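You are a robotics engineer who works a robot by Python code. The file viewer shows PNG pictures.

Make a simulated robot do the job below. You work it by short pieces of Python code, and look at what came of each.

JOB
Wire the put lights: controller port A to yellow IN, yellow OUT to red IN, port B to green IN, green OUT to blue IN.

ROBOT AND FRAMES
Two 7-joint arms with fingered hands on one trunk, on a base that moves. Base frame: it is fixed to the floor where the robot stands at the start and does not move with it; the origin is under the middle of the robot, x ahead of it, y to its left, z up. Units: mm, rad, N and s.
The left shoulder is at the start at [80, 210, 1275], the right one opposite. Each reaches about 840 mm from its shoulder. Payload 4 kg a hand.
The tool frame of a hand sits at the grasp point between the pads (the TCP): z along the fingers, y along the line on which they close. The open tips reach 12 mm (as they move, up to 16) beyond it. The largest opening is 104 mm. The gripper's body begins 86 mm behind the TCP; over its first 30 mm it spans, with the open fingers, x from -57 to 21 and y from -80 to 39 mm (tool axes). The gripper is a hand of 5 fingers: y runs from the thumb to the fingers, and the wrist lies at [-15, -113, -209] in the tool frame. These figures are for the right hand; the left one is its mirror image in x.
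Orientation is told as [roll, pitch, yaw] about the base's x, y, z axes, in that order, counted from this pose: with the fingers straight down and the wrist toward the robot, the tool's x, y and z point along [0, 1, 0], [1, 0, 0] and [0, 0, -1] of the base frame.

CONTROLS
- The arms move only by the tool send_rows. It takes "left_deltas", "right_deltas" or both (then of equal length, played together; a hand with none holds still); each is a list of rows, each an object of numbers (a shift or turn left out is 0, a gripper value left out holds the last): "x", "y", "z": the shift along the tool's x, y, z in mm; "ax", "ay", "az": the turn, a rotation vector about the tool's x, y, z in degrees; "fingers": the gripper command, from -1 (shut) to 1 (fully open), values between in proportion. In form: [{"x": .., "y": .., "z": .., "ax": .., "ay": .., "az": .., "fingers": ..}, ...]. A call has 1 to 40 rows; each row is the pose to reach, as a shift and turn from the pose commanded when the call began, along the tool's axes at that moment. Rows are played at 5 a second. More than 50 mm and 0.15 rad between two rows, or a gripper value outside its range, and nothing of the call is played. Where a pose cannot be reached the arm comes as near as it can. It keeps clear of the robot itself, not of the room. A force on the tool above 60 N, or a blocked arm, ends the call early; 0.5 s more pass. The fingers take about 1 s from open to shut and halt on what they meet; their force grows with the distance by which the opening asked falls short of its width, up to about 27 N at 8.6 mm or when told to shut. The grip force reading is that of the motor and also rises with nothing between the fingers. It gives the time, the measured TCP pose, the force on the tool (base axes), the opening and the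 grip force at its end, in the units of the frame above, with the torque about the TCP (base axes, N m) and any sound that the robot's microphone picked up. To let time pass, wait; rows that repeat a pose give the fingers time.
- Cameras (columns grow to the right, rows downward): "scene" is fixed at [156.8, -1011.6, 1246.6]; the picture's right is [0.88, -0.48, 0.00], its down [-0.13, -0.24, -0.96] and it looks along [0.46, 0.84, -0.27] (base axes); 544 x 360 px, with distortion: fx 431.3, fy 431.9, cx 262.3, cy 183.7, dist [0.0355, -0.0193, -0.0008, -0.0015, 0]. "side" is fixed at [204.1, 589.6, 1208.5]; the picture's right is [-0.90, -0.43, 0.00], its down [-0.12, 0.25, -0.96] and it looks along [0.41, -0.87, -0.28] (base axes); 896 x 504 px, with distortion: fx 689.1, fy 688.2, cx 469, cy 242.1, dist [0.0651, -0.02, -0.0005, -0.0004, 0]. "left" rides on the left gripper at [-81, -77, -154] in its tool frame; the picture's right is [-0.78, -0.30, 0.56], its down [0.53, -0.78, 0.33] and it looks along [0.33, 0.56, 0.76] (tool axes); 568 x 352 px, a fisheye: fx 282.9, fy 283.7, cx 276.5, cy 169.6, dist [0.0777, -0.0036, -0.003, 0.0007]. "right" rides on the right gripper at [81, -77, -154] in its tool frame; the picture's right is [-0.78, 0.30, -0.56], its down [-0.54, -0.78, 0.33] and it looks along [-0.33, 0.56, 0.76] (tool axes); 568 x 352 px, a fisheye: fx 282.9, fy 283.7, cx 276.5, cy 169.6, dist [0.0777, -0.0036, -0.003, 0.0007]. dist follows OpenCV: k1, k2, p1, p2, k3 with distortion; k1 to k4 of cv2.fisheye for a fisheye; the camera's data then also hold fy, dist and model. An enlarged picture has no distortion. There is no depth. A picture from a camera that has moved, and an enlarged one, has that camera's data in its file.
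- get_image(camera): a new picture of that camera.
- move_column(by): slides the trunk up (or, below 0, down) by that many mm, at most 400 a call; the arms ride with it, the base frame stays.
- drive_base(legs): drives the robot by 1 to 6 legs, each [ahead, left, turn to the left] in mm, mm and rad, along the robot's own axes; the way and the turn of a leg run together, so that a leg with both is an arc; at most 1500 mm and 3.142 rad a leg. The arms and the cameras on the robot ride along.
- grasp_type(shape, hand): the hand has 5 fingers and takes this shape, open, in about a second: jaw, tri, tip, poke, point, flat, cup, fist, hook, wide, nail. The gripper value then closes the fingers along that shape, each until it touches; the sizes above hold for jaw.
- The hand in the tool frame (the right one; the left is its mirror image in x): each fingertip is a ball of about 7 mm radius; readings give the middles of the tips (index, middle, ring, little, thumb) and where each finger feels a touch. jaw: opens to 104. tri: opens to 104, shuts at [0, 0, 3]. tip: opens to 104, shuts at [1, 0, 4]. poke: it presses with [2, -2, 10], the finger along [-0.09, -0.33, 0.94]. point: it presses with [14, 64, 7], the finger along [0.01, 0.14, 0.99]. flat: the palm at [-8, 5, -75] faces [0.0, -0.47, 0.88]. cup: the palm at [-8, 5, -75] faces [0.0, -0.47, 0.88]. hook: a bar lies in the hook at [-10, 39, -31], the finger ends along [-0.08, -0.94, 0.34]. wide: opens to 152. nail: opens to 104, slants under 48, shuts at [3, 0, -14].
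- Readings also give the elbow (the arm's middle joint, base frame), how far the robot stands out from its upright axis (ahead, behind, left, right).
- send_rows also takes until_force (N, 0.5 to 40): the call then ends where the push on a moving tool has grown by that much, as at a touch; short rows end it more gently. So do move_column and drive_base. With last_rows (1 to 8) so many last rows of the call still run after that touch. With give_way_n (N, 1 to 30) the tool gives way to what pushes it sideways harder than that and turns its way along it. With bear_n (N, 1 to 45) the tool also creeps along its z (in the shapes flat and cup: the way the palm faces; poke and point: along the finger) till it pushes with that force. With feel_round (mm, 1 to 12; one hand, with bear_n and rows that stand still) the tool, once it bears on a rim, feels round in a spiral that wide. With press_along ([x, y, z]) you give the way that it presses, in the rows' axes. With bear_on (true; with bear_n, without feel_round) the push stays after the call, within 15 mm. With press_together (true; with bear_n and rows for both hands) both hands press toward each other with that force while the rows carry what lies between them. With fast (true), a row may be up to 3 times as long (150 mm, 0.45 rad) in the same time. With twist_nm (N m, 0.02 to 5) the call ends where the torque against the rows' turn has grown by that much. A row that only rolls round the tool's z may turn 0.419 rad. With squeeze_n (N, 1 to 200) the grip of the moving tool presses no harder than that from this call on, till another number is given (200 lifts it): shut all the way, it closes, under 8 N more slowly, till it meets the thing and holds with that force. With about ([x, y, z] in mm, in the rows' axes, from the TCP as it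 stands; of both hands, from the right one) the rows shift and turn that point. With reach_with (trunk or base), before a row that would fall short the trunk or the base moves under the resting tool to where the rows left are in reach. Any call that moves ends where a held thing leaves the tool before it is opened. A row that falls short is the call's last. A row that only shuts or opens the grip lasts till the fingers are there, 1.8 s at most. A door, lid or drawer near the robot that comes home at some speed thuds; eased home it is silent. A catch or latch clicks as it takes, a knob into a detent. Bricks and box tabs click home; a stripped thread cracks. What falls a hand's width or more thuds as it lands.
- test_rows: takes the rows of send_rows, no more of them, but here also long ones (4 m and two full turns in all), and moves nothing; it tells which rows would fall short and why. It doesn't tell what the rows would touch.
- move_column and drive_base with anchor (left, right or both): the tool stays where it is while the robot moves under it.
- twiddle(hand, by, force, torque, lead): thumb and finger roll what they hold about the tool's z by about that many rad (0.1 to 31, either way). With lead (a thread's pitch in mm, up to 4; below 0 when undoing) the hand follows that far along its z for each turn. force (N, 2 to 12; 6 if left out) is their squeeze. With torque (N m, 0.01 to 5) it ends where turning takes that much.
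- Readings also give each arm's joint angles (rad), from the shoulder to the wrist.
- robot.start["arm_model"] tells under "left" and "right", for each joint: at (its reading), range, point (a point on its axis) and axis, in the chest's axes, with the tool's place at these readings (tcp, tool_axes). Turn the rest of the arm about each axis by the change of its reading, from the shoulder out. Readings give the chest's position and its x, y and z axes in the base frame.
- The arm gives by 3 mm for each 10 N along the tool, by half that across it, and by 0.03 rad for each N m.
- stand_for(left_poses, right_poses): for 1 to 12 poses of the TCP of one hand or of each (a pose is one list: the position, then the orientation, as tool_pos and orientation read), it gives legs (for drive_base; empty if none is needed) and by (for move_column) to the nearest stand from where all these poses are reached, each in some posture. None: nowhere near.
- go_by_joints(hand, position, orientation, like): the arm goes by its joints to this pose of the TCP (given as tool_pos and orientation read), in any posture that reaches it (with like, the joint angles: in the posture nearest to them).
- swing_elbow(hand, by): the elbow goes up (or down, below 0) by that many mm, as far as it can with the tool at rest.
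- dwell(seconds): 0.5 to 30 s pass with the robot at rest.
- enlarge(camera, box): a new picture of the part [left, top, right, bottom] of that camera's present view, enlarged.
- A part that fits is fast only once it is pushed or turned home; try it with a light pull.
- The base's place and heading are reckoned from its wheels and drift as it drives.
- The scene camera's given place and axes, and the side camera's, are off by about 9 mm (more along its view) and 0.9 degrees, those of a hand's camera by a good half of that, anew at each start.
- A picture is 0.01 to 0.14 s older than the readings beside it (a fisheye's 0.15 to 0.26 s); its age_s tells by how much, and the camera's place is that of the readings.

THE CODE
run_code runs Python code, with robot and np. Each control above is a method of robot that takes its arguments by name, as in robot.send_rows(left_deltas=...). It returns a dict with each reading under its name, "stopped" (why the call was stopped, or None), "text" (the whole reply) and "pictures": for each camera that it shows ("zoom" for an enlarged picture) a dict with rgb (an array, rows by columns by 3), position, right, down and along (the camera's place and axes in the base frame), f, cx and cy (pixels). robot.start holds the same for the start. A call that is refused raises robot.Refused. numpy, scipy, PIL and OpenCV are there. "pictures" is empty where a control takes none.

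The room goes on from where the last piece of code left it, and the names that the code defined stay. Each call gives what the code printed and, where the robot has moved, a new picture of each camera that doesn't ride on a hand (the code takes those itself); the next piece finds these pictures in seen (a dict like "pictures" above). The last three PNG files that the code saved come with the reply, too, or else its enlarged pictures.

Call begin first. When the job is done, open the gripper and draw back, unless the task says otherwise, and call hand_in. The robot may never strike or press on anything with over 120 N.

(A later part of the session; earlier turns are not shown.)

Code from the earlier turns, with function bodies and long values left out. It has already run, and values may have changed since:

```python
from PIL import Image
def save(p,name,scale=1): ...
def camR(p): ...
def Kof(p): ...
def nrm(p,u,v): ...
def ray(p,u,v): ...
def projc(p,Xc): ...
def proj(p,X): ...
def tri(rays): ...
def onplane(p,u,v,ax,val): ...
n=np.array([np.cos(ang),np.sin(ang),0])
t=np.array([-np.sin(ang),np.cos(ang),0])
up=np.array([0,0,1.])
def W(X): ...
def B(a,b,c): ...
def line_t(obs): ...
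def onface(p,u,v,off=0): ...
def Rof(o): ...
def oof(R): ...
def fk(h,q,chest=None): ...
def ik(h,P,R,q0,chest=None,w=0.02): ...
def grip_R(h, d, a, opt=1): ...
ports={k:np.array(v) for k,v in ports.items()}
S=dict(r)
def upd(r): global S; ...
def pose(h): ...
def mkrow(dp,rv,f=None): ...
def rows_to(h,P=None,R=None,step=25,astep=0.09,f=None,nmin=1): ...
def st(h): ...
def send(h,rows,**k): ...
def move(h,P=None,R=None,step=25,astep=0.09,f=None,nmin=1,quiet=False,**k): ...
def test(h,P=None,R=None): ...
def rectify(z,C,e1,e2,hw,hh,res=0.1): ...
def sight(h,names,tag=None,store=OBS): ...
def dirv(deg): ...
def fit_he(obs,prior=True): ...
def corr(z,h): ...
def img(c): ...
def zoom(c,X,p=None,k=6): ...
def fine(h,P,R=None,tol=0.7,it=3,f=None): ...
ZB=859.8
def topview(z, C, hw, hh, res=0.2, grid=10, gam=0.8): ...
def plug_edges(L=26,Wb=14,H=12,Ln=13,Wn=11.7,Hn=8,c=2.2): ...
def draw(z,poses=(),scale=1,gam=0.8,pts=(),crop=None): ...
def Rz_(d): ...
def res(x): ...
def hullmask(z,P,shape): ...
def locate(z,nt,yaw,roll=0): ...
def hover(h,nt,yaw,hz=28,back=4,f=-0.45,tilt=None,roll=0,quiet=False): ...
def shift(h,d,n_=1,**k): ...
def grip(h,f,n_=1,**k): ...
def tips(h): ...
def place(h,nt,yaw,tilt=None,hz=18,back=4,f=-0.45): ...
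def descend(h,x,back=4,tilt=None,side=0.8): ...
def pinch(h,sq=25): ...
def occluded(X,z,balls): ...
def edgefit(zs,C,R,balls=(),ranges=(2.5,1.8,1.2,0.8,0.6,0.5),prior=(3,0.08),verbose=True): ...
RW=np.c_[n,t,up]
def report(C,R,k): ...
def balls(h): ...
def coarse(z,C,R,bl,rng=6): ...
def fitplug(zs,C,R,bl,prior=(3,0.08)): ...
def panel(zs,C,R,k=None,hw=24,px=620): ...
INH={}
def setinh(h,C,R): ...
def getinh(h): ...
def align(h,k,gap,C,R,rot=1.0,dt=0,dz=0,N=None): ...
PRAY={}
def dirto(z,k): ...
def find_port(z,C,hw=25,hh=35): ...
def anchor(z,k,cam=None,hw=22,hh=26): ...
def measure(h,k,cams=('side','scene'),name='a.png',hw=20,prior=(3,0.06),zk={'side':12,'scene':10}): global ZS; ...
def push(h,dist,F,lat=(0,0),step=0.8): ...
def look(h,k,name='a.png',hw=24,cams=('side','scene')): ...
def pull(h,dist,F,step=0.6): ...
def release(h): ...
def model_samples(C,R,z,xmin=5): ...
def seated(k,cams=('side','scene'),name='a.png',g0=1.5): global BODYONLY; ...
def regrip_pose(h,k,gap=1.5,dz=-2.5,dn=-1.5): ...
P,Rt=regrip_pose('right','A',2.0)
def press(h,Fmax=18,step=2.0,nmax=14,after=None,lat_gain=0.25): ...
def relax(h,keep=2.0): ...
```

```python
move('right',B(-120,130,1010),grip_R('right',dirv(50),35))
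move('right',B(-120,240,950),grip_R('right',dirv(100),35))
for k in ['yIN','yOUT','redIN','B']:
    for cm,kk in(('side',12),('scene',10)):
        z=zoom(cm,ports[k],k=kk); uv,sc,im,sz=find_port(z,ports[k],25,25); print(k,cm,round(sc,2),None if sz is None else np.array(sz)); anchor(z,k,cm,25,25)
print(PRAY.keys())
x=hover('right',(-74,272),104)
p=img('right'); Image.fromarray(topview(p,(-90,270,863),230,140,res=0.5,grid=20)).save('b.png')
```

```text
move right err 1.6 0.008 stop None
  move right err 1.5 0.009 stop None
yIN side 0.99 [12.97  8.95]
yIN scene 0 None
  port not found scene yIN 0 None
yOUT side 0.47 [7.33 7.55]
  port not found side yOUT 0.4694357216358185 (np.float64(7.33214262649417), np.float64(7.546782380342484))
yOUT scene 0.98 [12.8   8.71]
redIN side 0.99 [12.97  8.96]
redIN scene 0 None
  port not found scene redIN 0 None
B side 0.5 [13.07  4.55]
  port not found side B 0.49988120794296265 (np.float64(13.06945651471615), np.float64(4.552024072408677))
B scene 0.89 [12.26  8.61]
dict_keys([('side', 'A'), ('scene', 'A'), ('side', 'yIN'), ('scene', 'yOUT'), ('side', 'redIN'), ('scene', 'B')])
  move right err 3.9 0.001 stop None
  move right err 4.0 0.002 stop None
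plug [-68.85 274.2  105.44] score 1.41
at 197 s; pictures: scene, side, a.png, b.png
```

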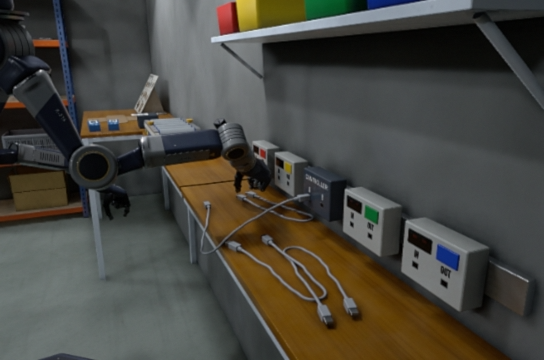

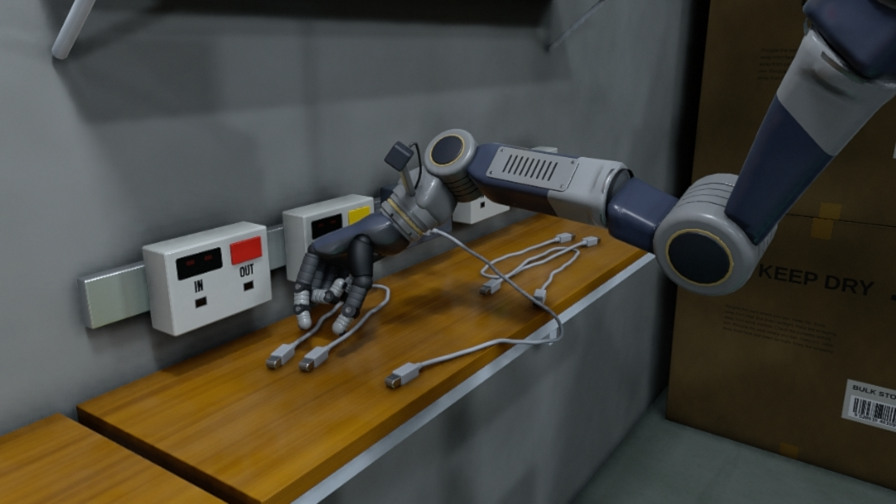

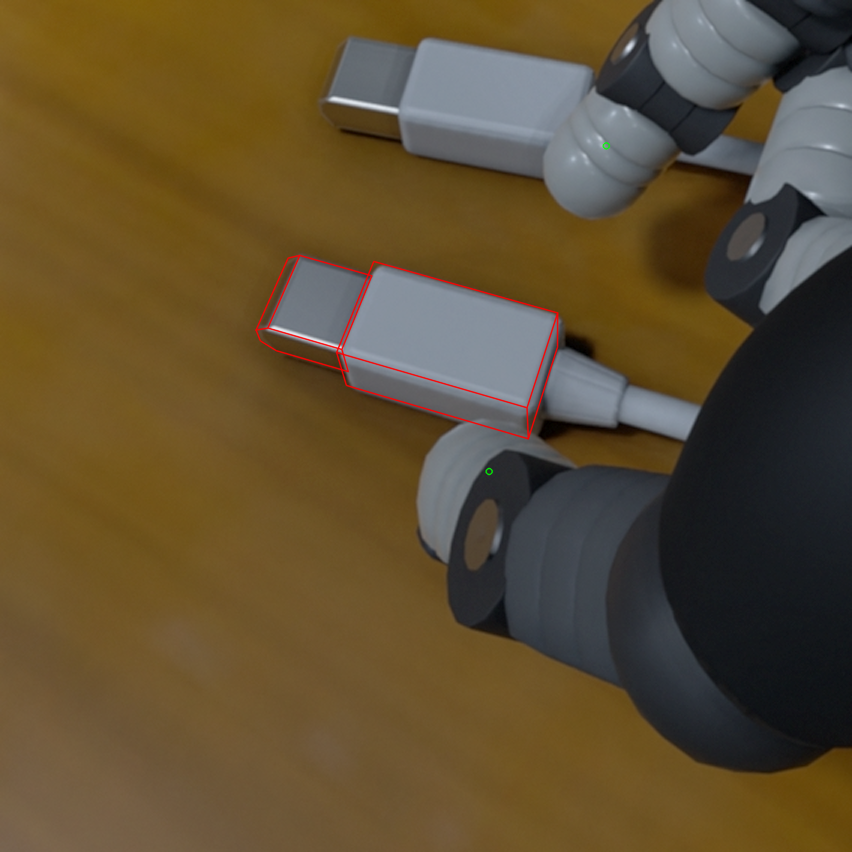

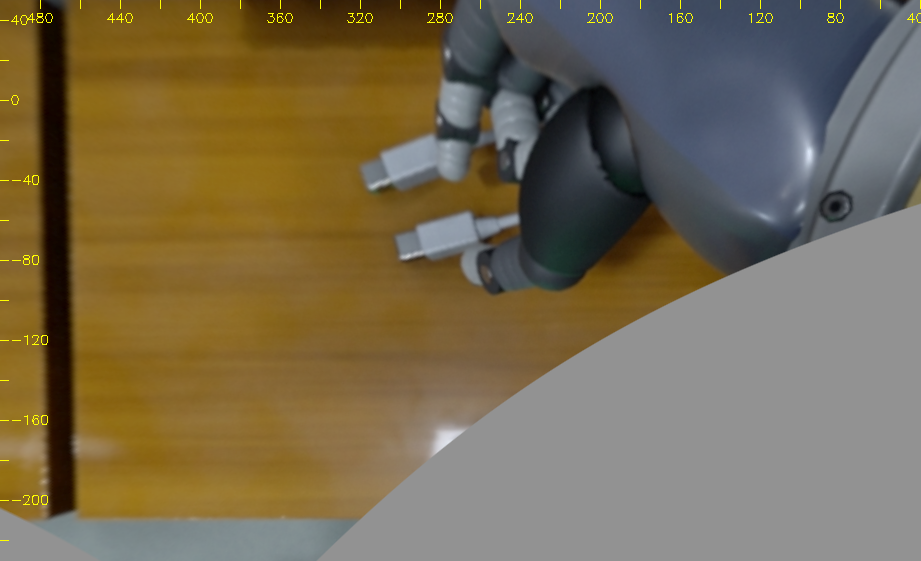

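```python
grip('right',-0.55,2); tips('right')
ok=descend('right',x)
if ok:
    pinch('right',18)
    Pt,Rt=pose('right'); save(zoom('right',Pt,k=4),'b.png',1.5)
    shift('right',up*12-n*8,3)
    move('right',B(-100,295,ZB+28),grip_R('right',dirv(92),35),step=10)
    save(zoom('side',B(-80,230,880),k=2.2),'a.png')
```

```text
tips [0.0, 15.8, 4.2] [0.5, -15.4, 3.4] touch None gap 20.0 gf 0.0 F [0.1, 0.8, 0.3]
  move right err 3.9 0.005 stop None
  move right err 6.7 0.000 stop stopped in row 7 (right hand): the force on the tool changed by as much as was asked; the commanded pose now lies on the row's line, as far along as the tool got
down [-67.09 270.23 873.5 ] target [-67.01 270.56 871.8 ] touch [None, None, None, None, [-5.2, -21.2, 11.6]] F [1.2, 0.5, 0.2]
tips [0.0, 12.8, 5.2] [-0.3, -13.4, 4.6] touch [[1.0, 8.0, 5.1], None, None, None, [-0.2, -6.9, 3.8]] gap 7.1 gf 3.1 F [1.1, -1.0, 1.1]
tips [1.0, 12.6, 4.5] [0.5, -12.5, 4.3] touch [[0.3, 8.4, 3.6], None, None, None, [0.2, -7.2, 4.1]] gap 6.9 gf 8.3 F [0.2, -0.3, 0.7]
  move right err 3.9 0.007 stop None
at 207 s; pictures: scene, side, b.png, a.png
```

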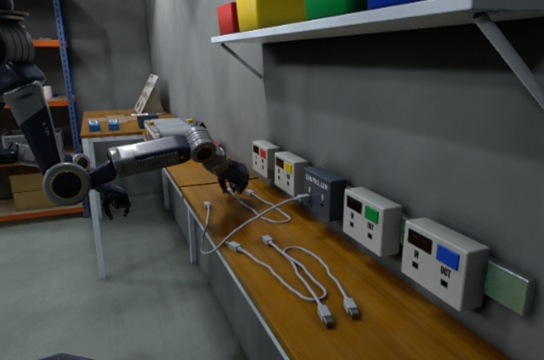

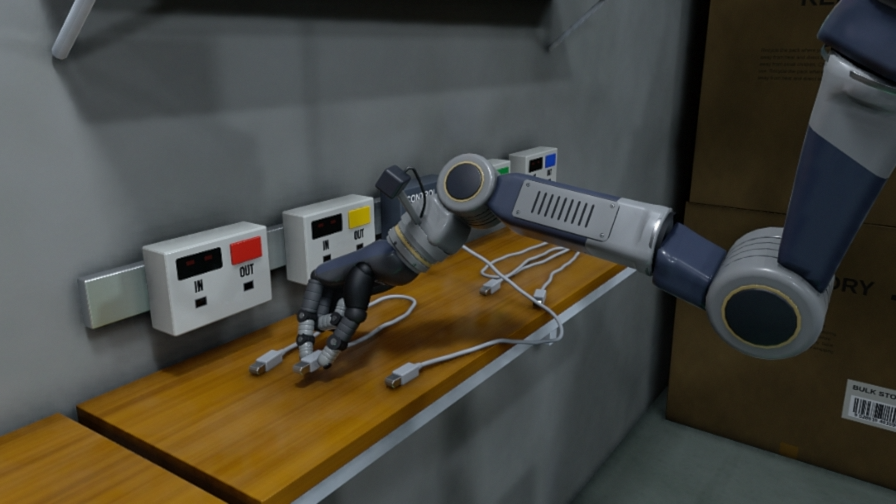

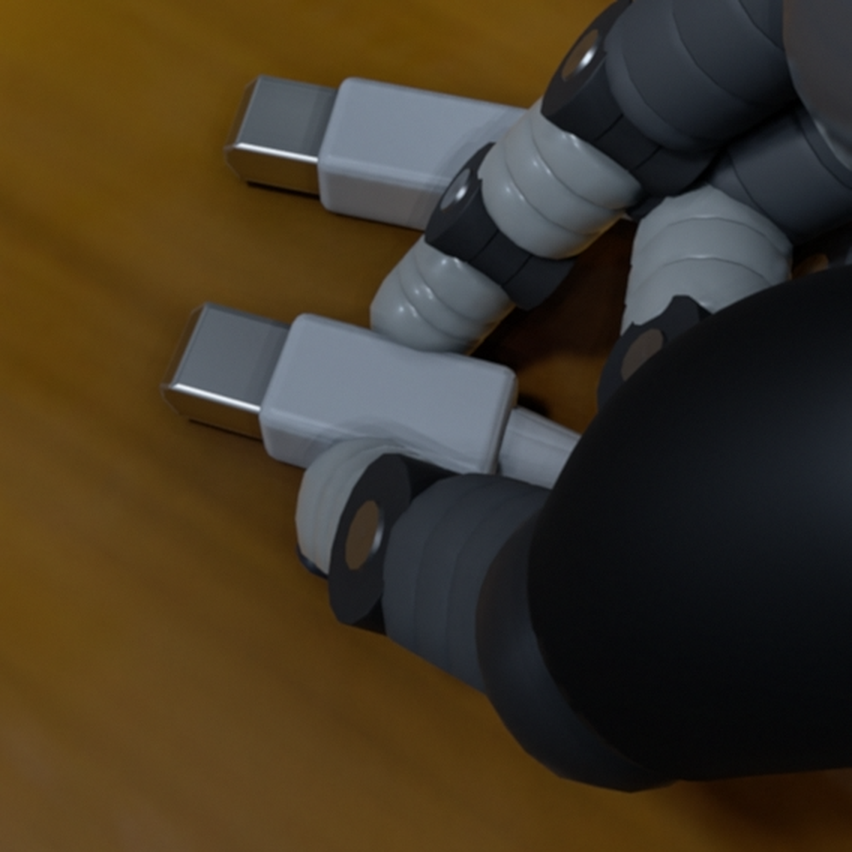

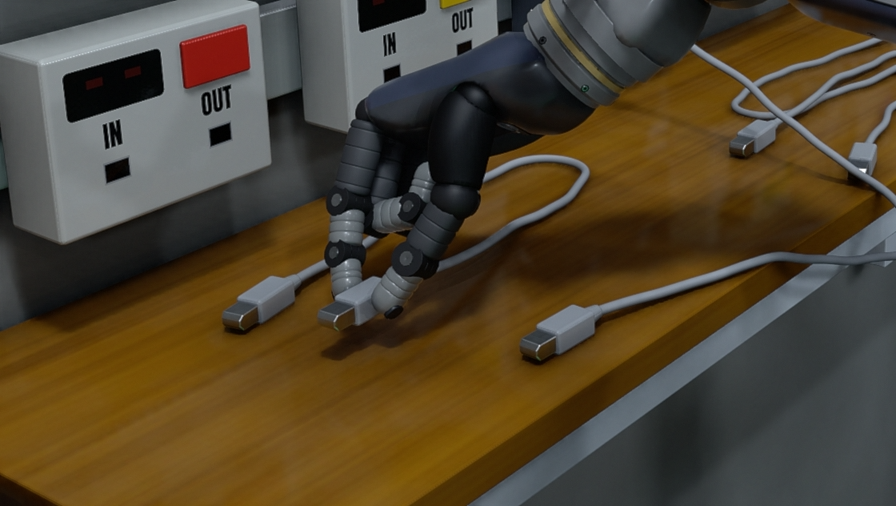

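```python
move('right',B(-135,375,ZB+25),grip_R('right',dirv(92),35),step=8)
save(zoom('side',B(-80,270,880),k=2),'a.png')
p=img('right'); Image.fromarray(topview(p,(-90,330,863),200,140,res=0.5,grid=20)).save('b.png')
```

```text
move right err 2.7 0.004 stop None
at 210 s; pictures: scene, side, a.png, b.png
```

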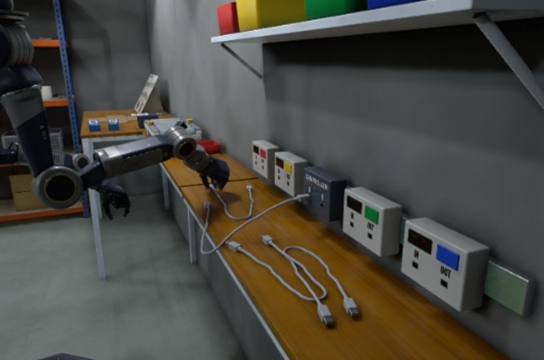

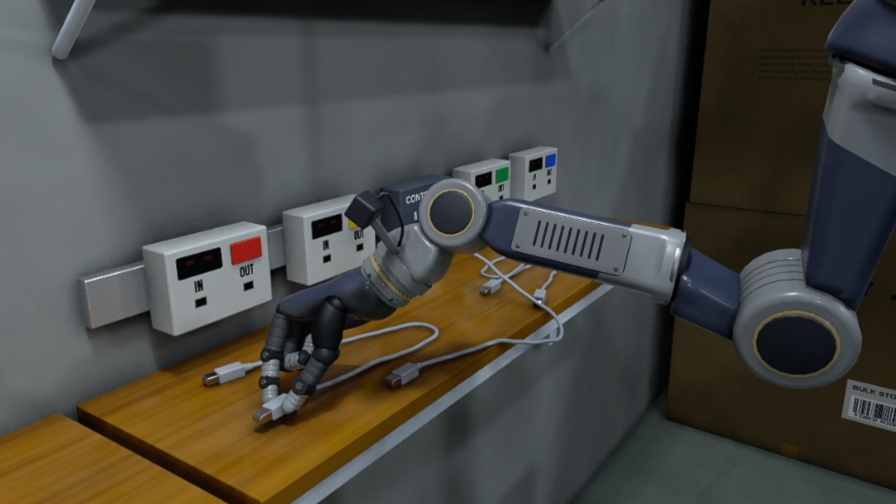

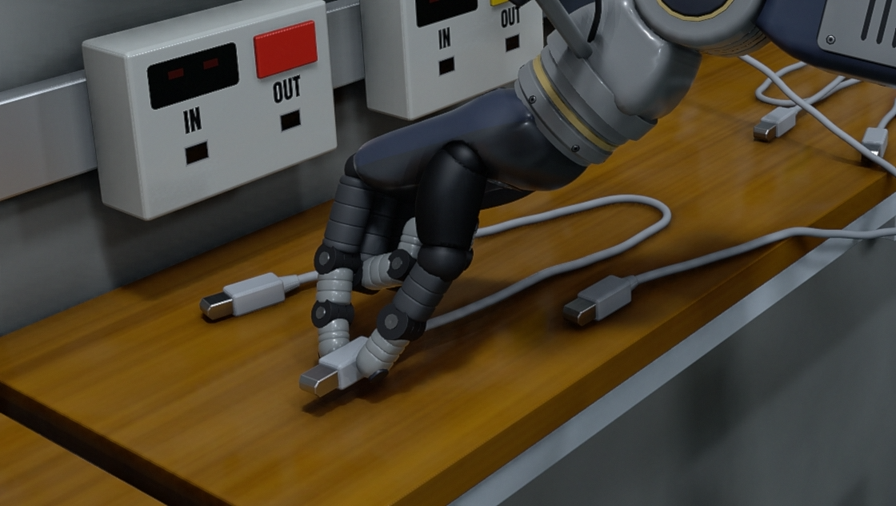

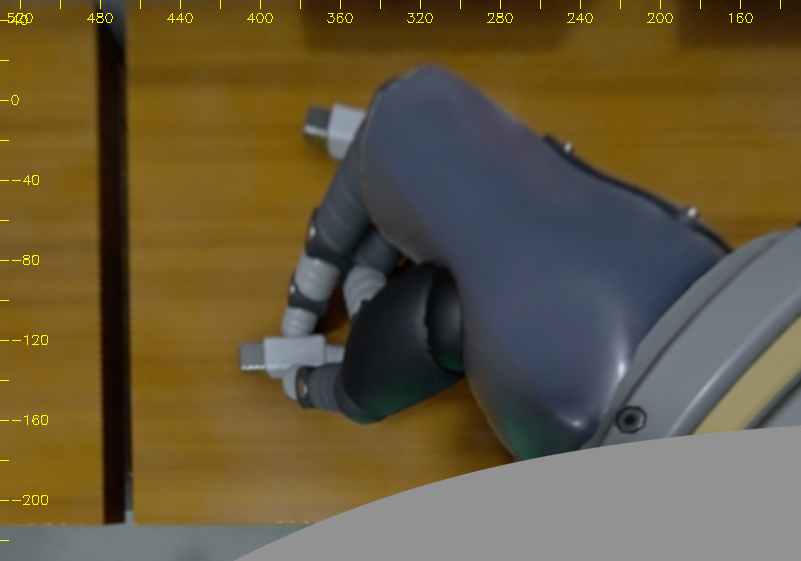

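```python
move('right',B(-150,378,ZB+70),grip_R('right',dirv(105),35),step=8)
move('right',B(-205,370,ZB+75),grip_R('right',dirv(120),35),step=8,astep=0.05)
save(zoom('side',B(-80,270,880),k=2),'a.png')
p=img('right'); Image.fromarray(topview(p,(-90,330,863),200,140,res=0.5,grid=20)).save('b.png')
```

```text
move right err 1.1 0.009 stop None
  move right err 2.7 0.004 stop None
at 215 s; pictures: scene, side, a.png, b.png
```

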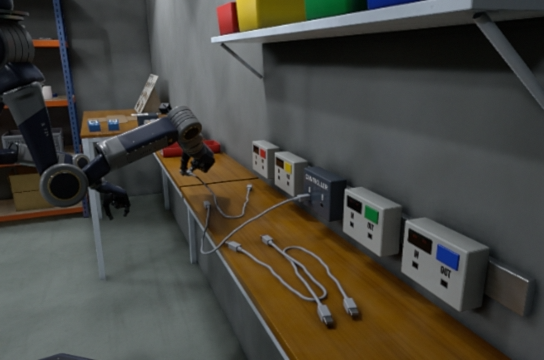

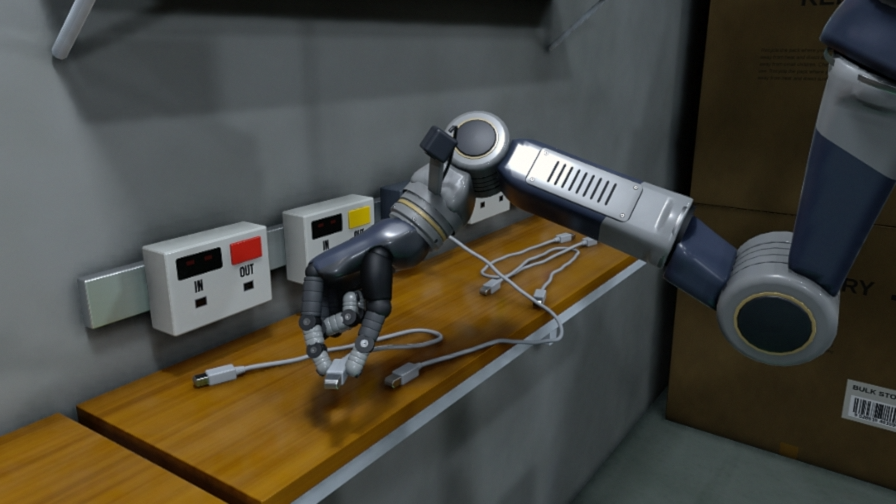

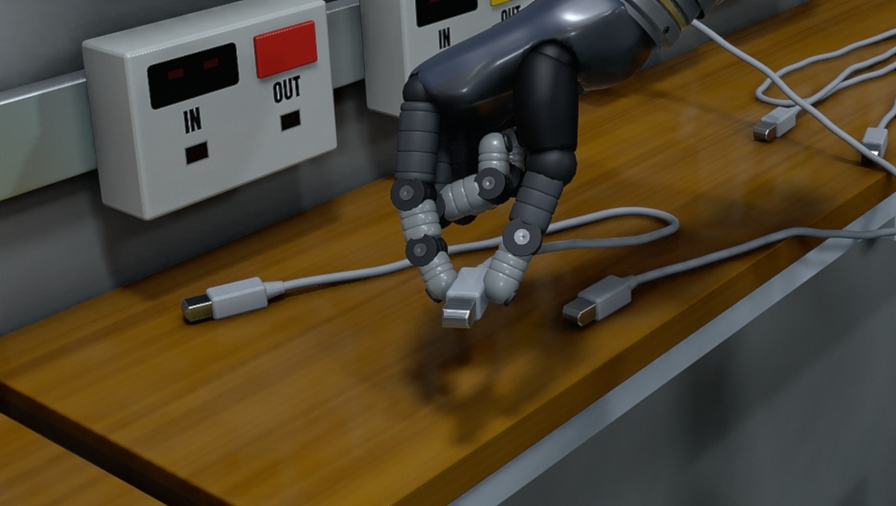

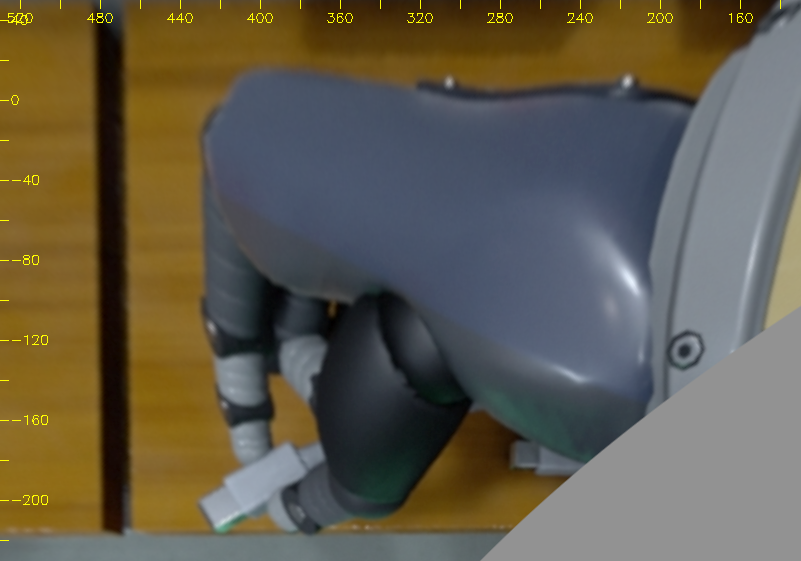

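```python
move('right',B(-185,320,ZB+80),grip_R('right',dirv(105),35),step=8,astep=0.05)
save(zoom('side',B(-80,230,880),k=2),'a.png')
move('right',B(-170,275,ZB+90),grip_R('right',dirv(98),35),step=8,astep=0.05)
save(zoom('side',B(-80,230,880),k=2),'b.png')
```

```text
move right err 1.5 0.004 stop None
  move right err 1.6 0.003 stop None
at 219 s; pictures: scene, side, a.png, b.png
```

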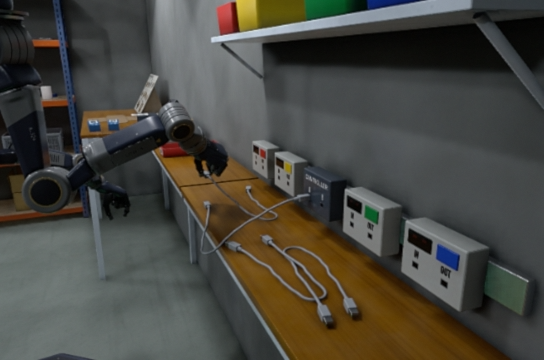

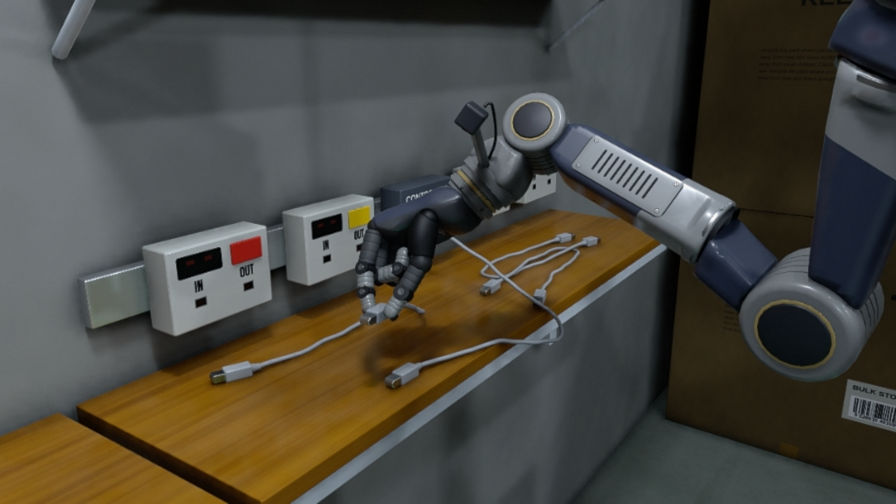

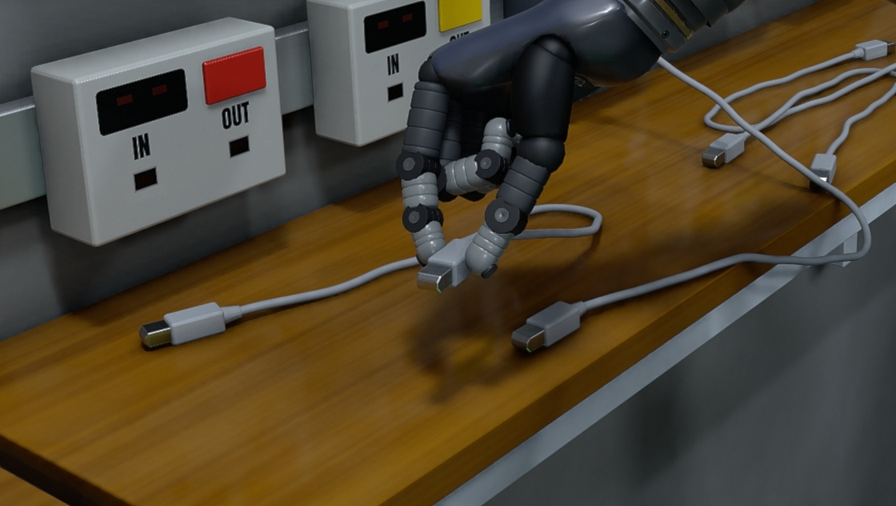

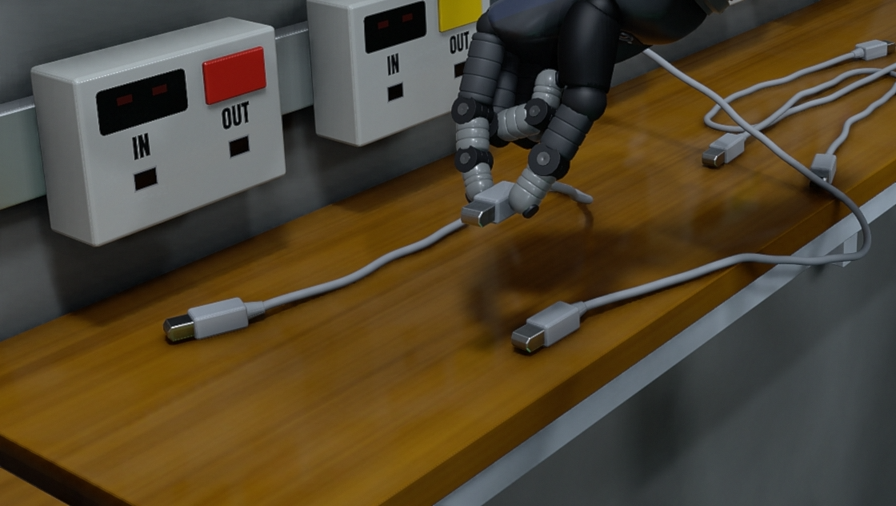

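```python
def sidepos(z,u,v,hz=12,k='redIN'):
    z=anchor(z,k,'side'); return W(onplane(z,u,v,2,ZB+hz))
move('right',B(-200,240,ZB+170),grip_R('right',dirv(85),35),step=8,astep=0.05)
z=zoom('side',B(-80,200,900),k=1.8); save(z,'a.png')
move('right',B(-215,195,ZB+200),grip_R('right',dirv(75),35),step=8,astep=0.05)
z=zoom('side',B(-80,200,900),k=1.8); save(z,'b.png')
```

```text
move right err 1.4 0.002 stop None
  move right err 0.5 0.004 stop None
at 225 s; pictures: scene, side, a.png, b.png
```

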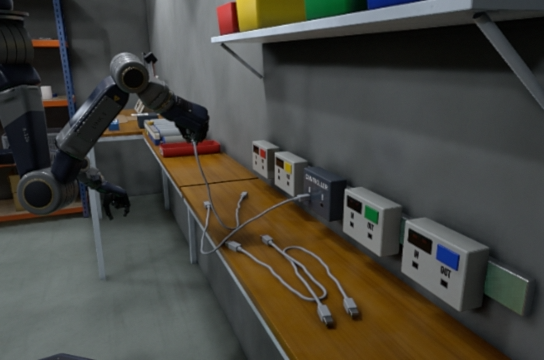

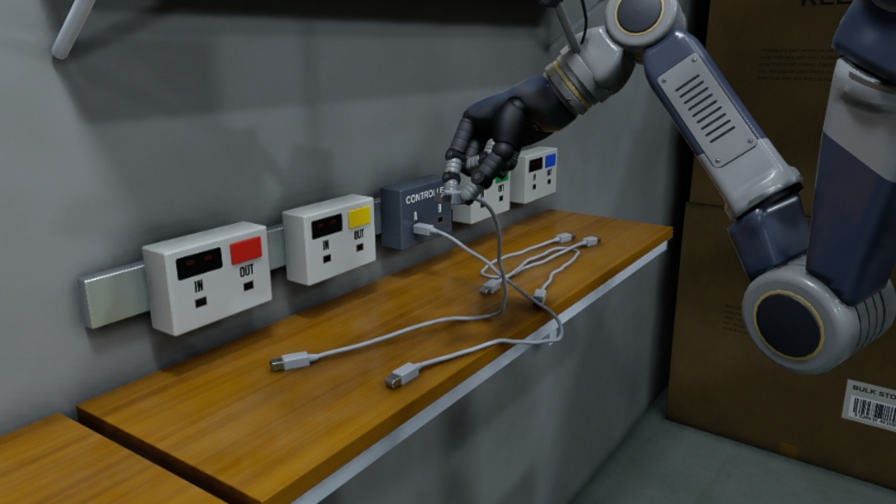

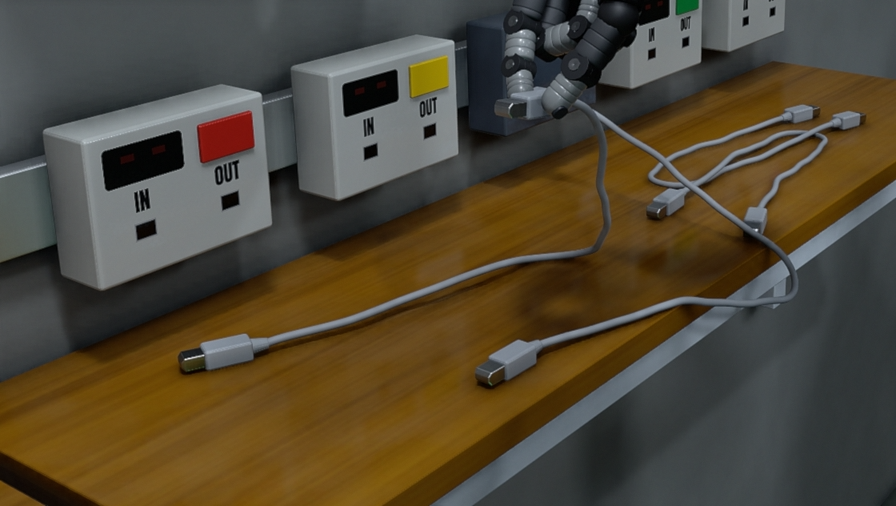

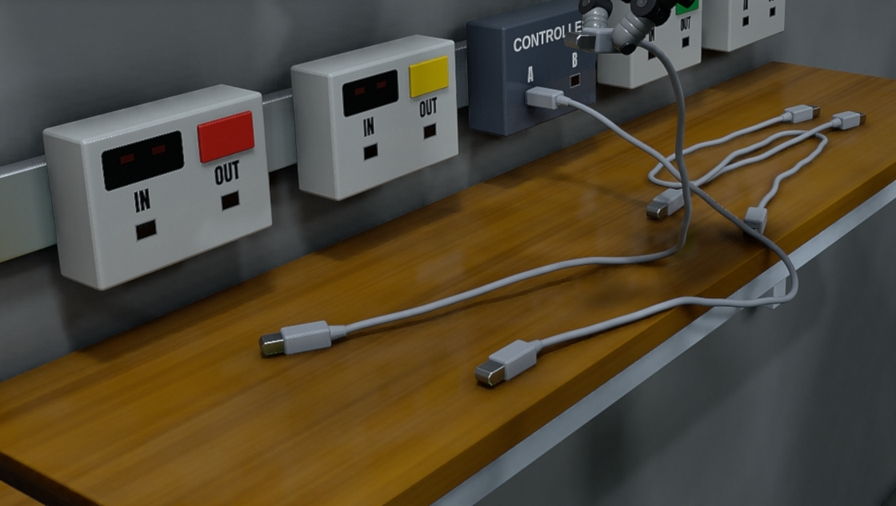

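```python
print(sidepos(z,305,326))
for k in ['yOUT','B']: anchor(zoom('side',ports[k],k=12),k,'side',25,25)
for k in ['yIN','redIN']: anchor(zoom('scene',ports[k],k=10),k,'scene',40,30)
move('right',B(-160,255,ZB+130),grip_R('right',dirv(92),35),step=8,astep=0.05)
move('right',B(-128,295,ZB+55),grip_R('right',dirv(95),35),step=8,astep=0.05)
z=zoom('side',B(-80,200,900),k=1.8); save(z,'a.png')
```

```text
[-54.73 296.67 871.8 ]
  move right err 2.0 0.007 stop None
  move right err 3.0 0.007 stop None
at 232 s; pictures: scene, side, a.png
```

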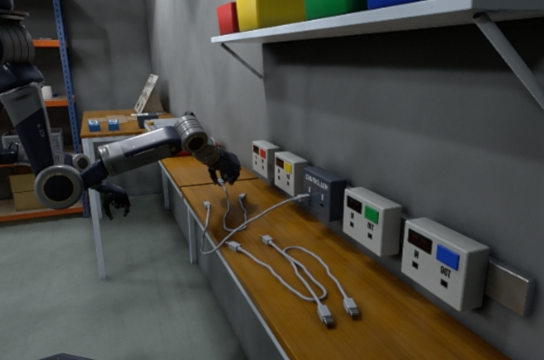

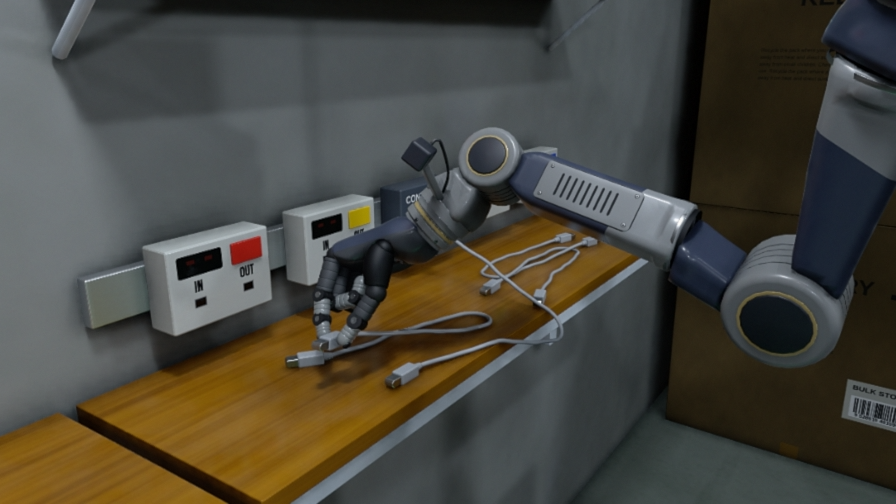

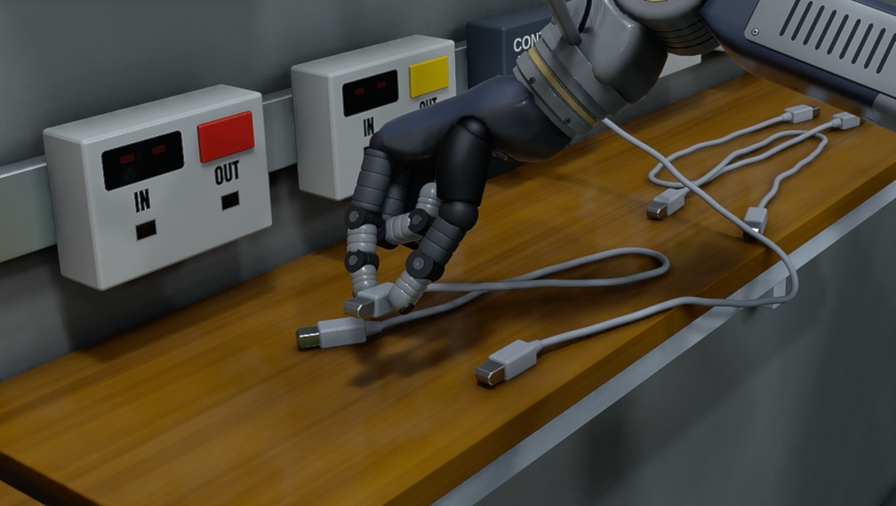

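```python
place('right',(-140,325),95)
z=zoom('side',B(-80,230,880),k=2); save(z,'c.png')
move('right',B(-110,240,930),grip_R('right',dirv(70),35))
p=img('right'); Image.fromarray(topview(p,(-90,270,866),200,140,res=0.4,grid=20)).save('b.png')
```

```text
move right err 3.2 0.005 stop None
tips [1.7, 12.6, 4.3] [0.8, -11.9, 2.5] touch [[1.1, 7.3, 4.5], None, None, None, [1.0, -7.8, 3.1]] gap 9.3 gf 8.1 F [-0.2, -0.1, 0.1]
  move right err 3.8 0.000 stop stopped in row 5 (right hand): the force on the tool changed by as much as was asked; the commanded pose now lies on the row's line, as far along as the tool got
down [-138.21  321.18  872.3 ]
  move right err 2.6 0.007 stop None
at 242 s; pictures: scene, side, c.png, b.png
```

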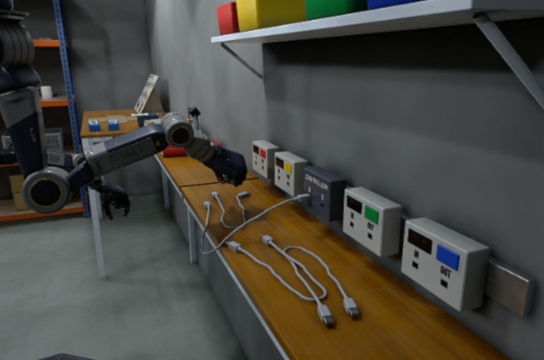

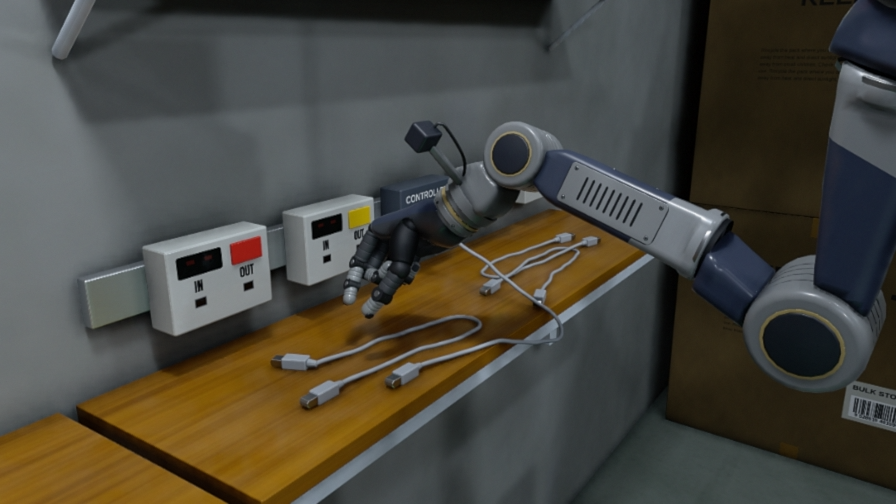

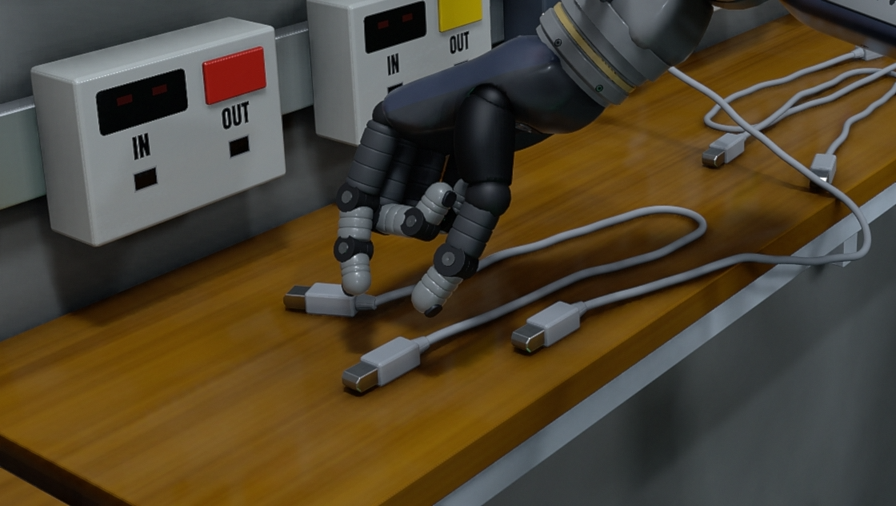

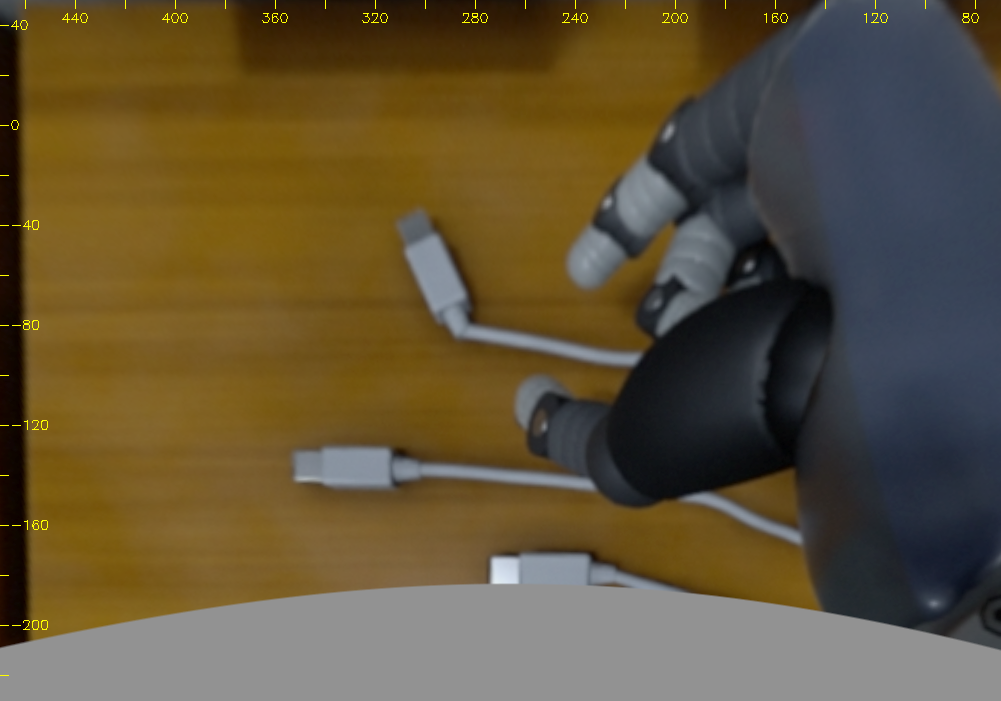

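```python
x=hover('right',(-178,248),88,f=-0.5)
ok=descend('right',x)
if ok: pinch('right')
Pt,Rt=pose('right'); save(zoom('right',Pt,k=4),'b.png',1.5); save(zoom('side',Pt,k=8),'c.png')
```

```text
move right err 3.6 0.004 stop None
plug [-179.56  250.08   89.7 ] score 1.39
  move right err 6.5 0.000 stop stopped in row 5 (right hand): the force on the tool changed by as much as was asked; the commanded pose now lies on the row's line, as far along as the tool got
down [-179.45  244.98  873.2 ] target [-178.78  246.07  871.8 ] touch [None, None, None, None, [-6.0, -22.7, 11.7]] F [0.8, -0.5, 0.6]
tips [0.8, 12.2, 4.0] [-0.3, -14.1, 2.9] touch [[1.8, 7.2, 3.2], None, None, None, [-0.1, -9.4, 3.5]] gap 11.1 gf 3.0 F [0.2, -0.8, 0.6]
tips [1.9, 11.2, 4.1] [1.1, -13.0, 3.0] touch [[2.1, 6.6, 3.9], None, None, None, [1.3, -8.0, 2.4]] gap 10.7 gf 11.1 F [-0.1, 1.0, 0.2]
at 252 s; pictures: scene, side, a.png, b.png, c.png
```

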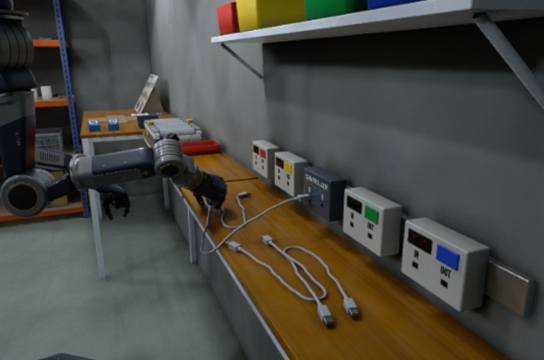

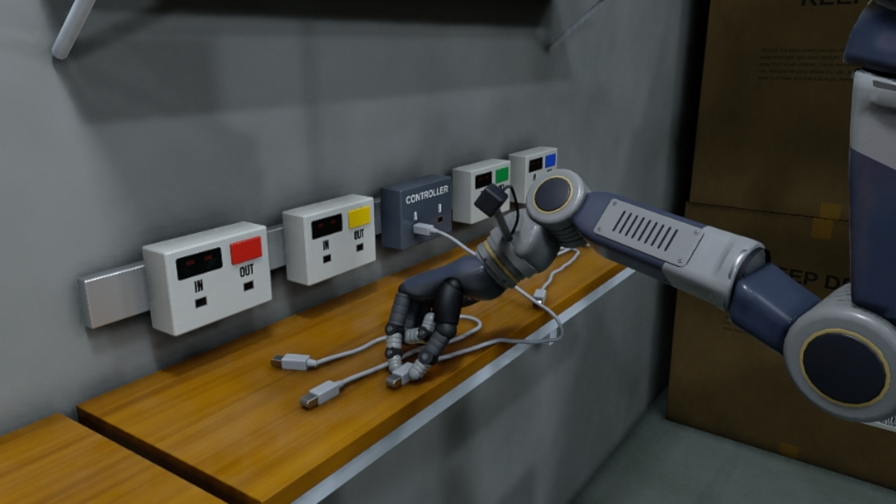

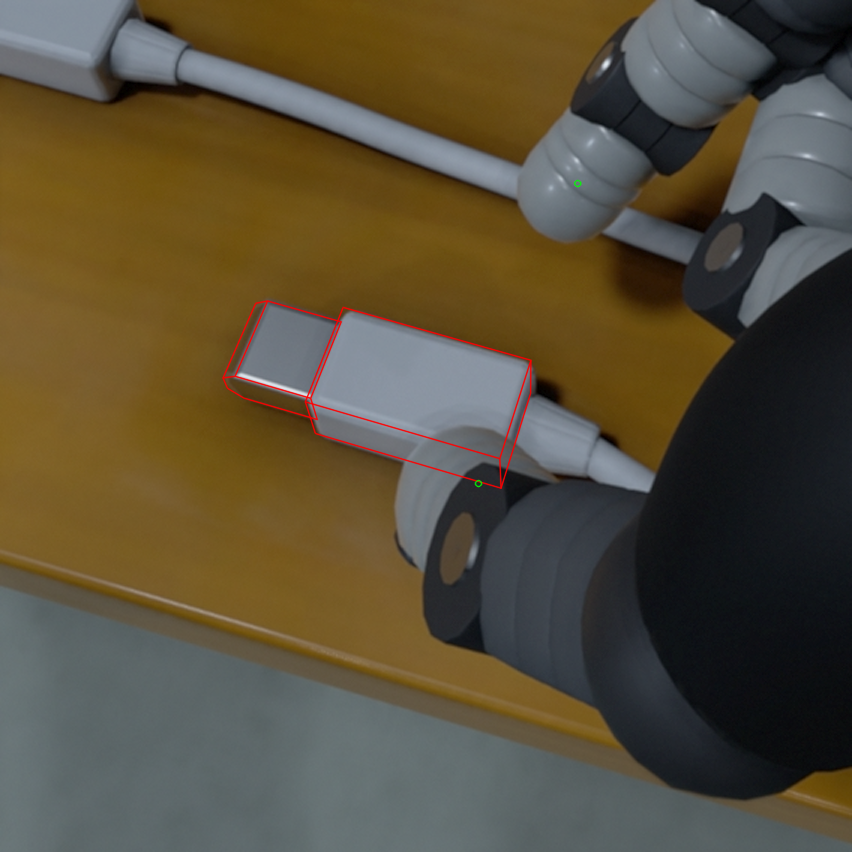

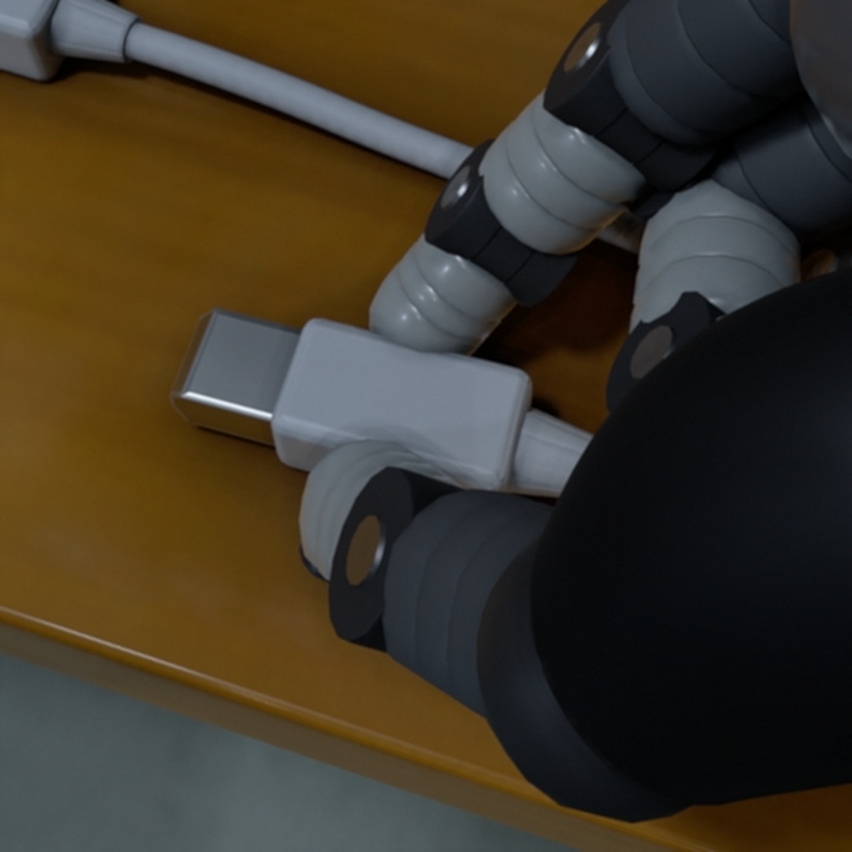

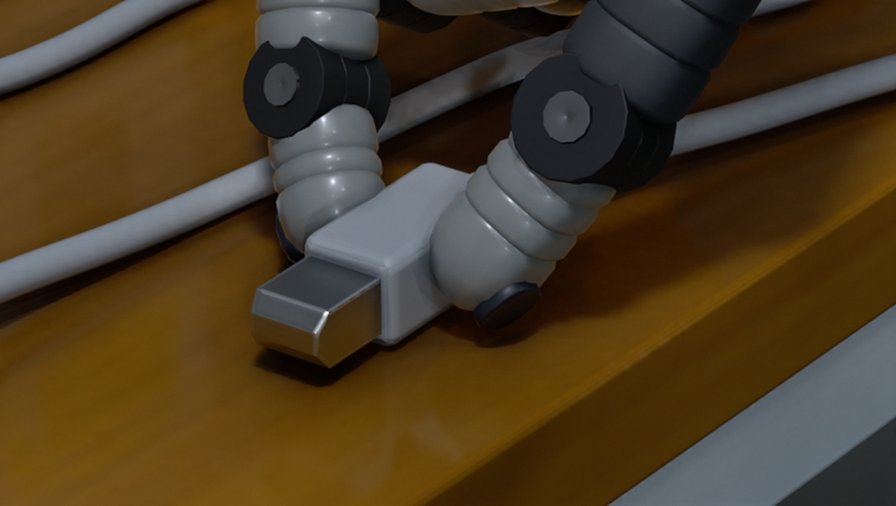

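```python
grip('right',-0.7,2); grip('right',-0.5,2)
def relocate(h,x,name='a.png'):
    z=zoom(h,B(x[0],x[1],ZB+6),k=4); x,sc,ps=locate(z,x[:2],x[2]); Pt,Rt=pose(h)
    Image.fromarray(draw(z,[ps],1.5)).save(name); print('plug',x,'score %.2f'%sc,'in tool',Rt.T@(ps[0]-Pt)); return x
def settle(h,x,back=4.5,side=0.8):
    # fingers stand on the bench beside the plug: centre on it by the hand camera and lift just clear
    d=dirv(x[2]); Pt,Rt=pose(h); e=B(x[0],x[1],0)-d*back+Rt[:,1]*side-Pt; e[2]=0.5
    shift(h,e,2)
    for i in range(4):
        if not S.get(h+'_touch'): break
        shift(h,up*0.5,2)
    print('z',pose(h)[0][2],'touch',S.get(h+'_touch'))
x=relocate('right',x); settle('right',x); pinch('right')
Pt,Rt=pose('right'); save(zoom('right',Pt,k=4),'b.png',1.5); save(zoom('side',Pt,k=8),'c.png')
```

```text
plug [-179.09  248.99   90.49] score 1.45 in tool [-0.27 -0.47  6.28]
z 874.4 touch None
tips [1.5, 12.9, 3.9] [0.2, -11.7, 3.1] touch [[1.1, 7.6, 4.2], None, None, None, [0.5, -6.3, 3.1]] gap 12.6 gf 7.3 F [-0.5, -0.1, -0.1]
tips [1.5, 12.9, 3.9] [0.5, -10.8, 1.8] touch [[0.9, 8.9, 2.3], None, None, None, [-0.4, -5.9, 1.7]] gap 10.5 gf 25.3 F [0.5, 0.4, -0.2]
at 260 s; pictures: scene, side, a.png, b.png, c.png
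```

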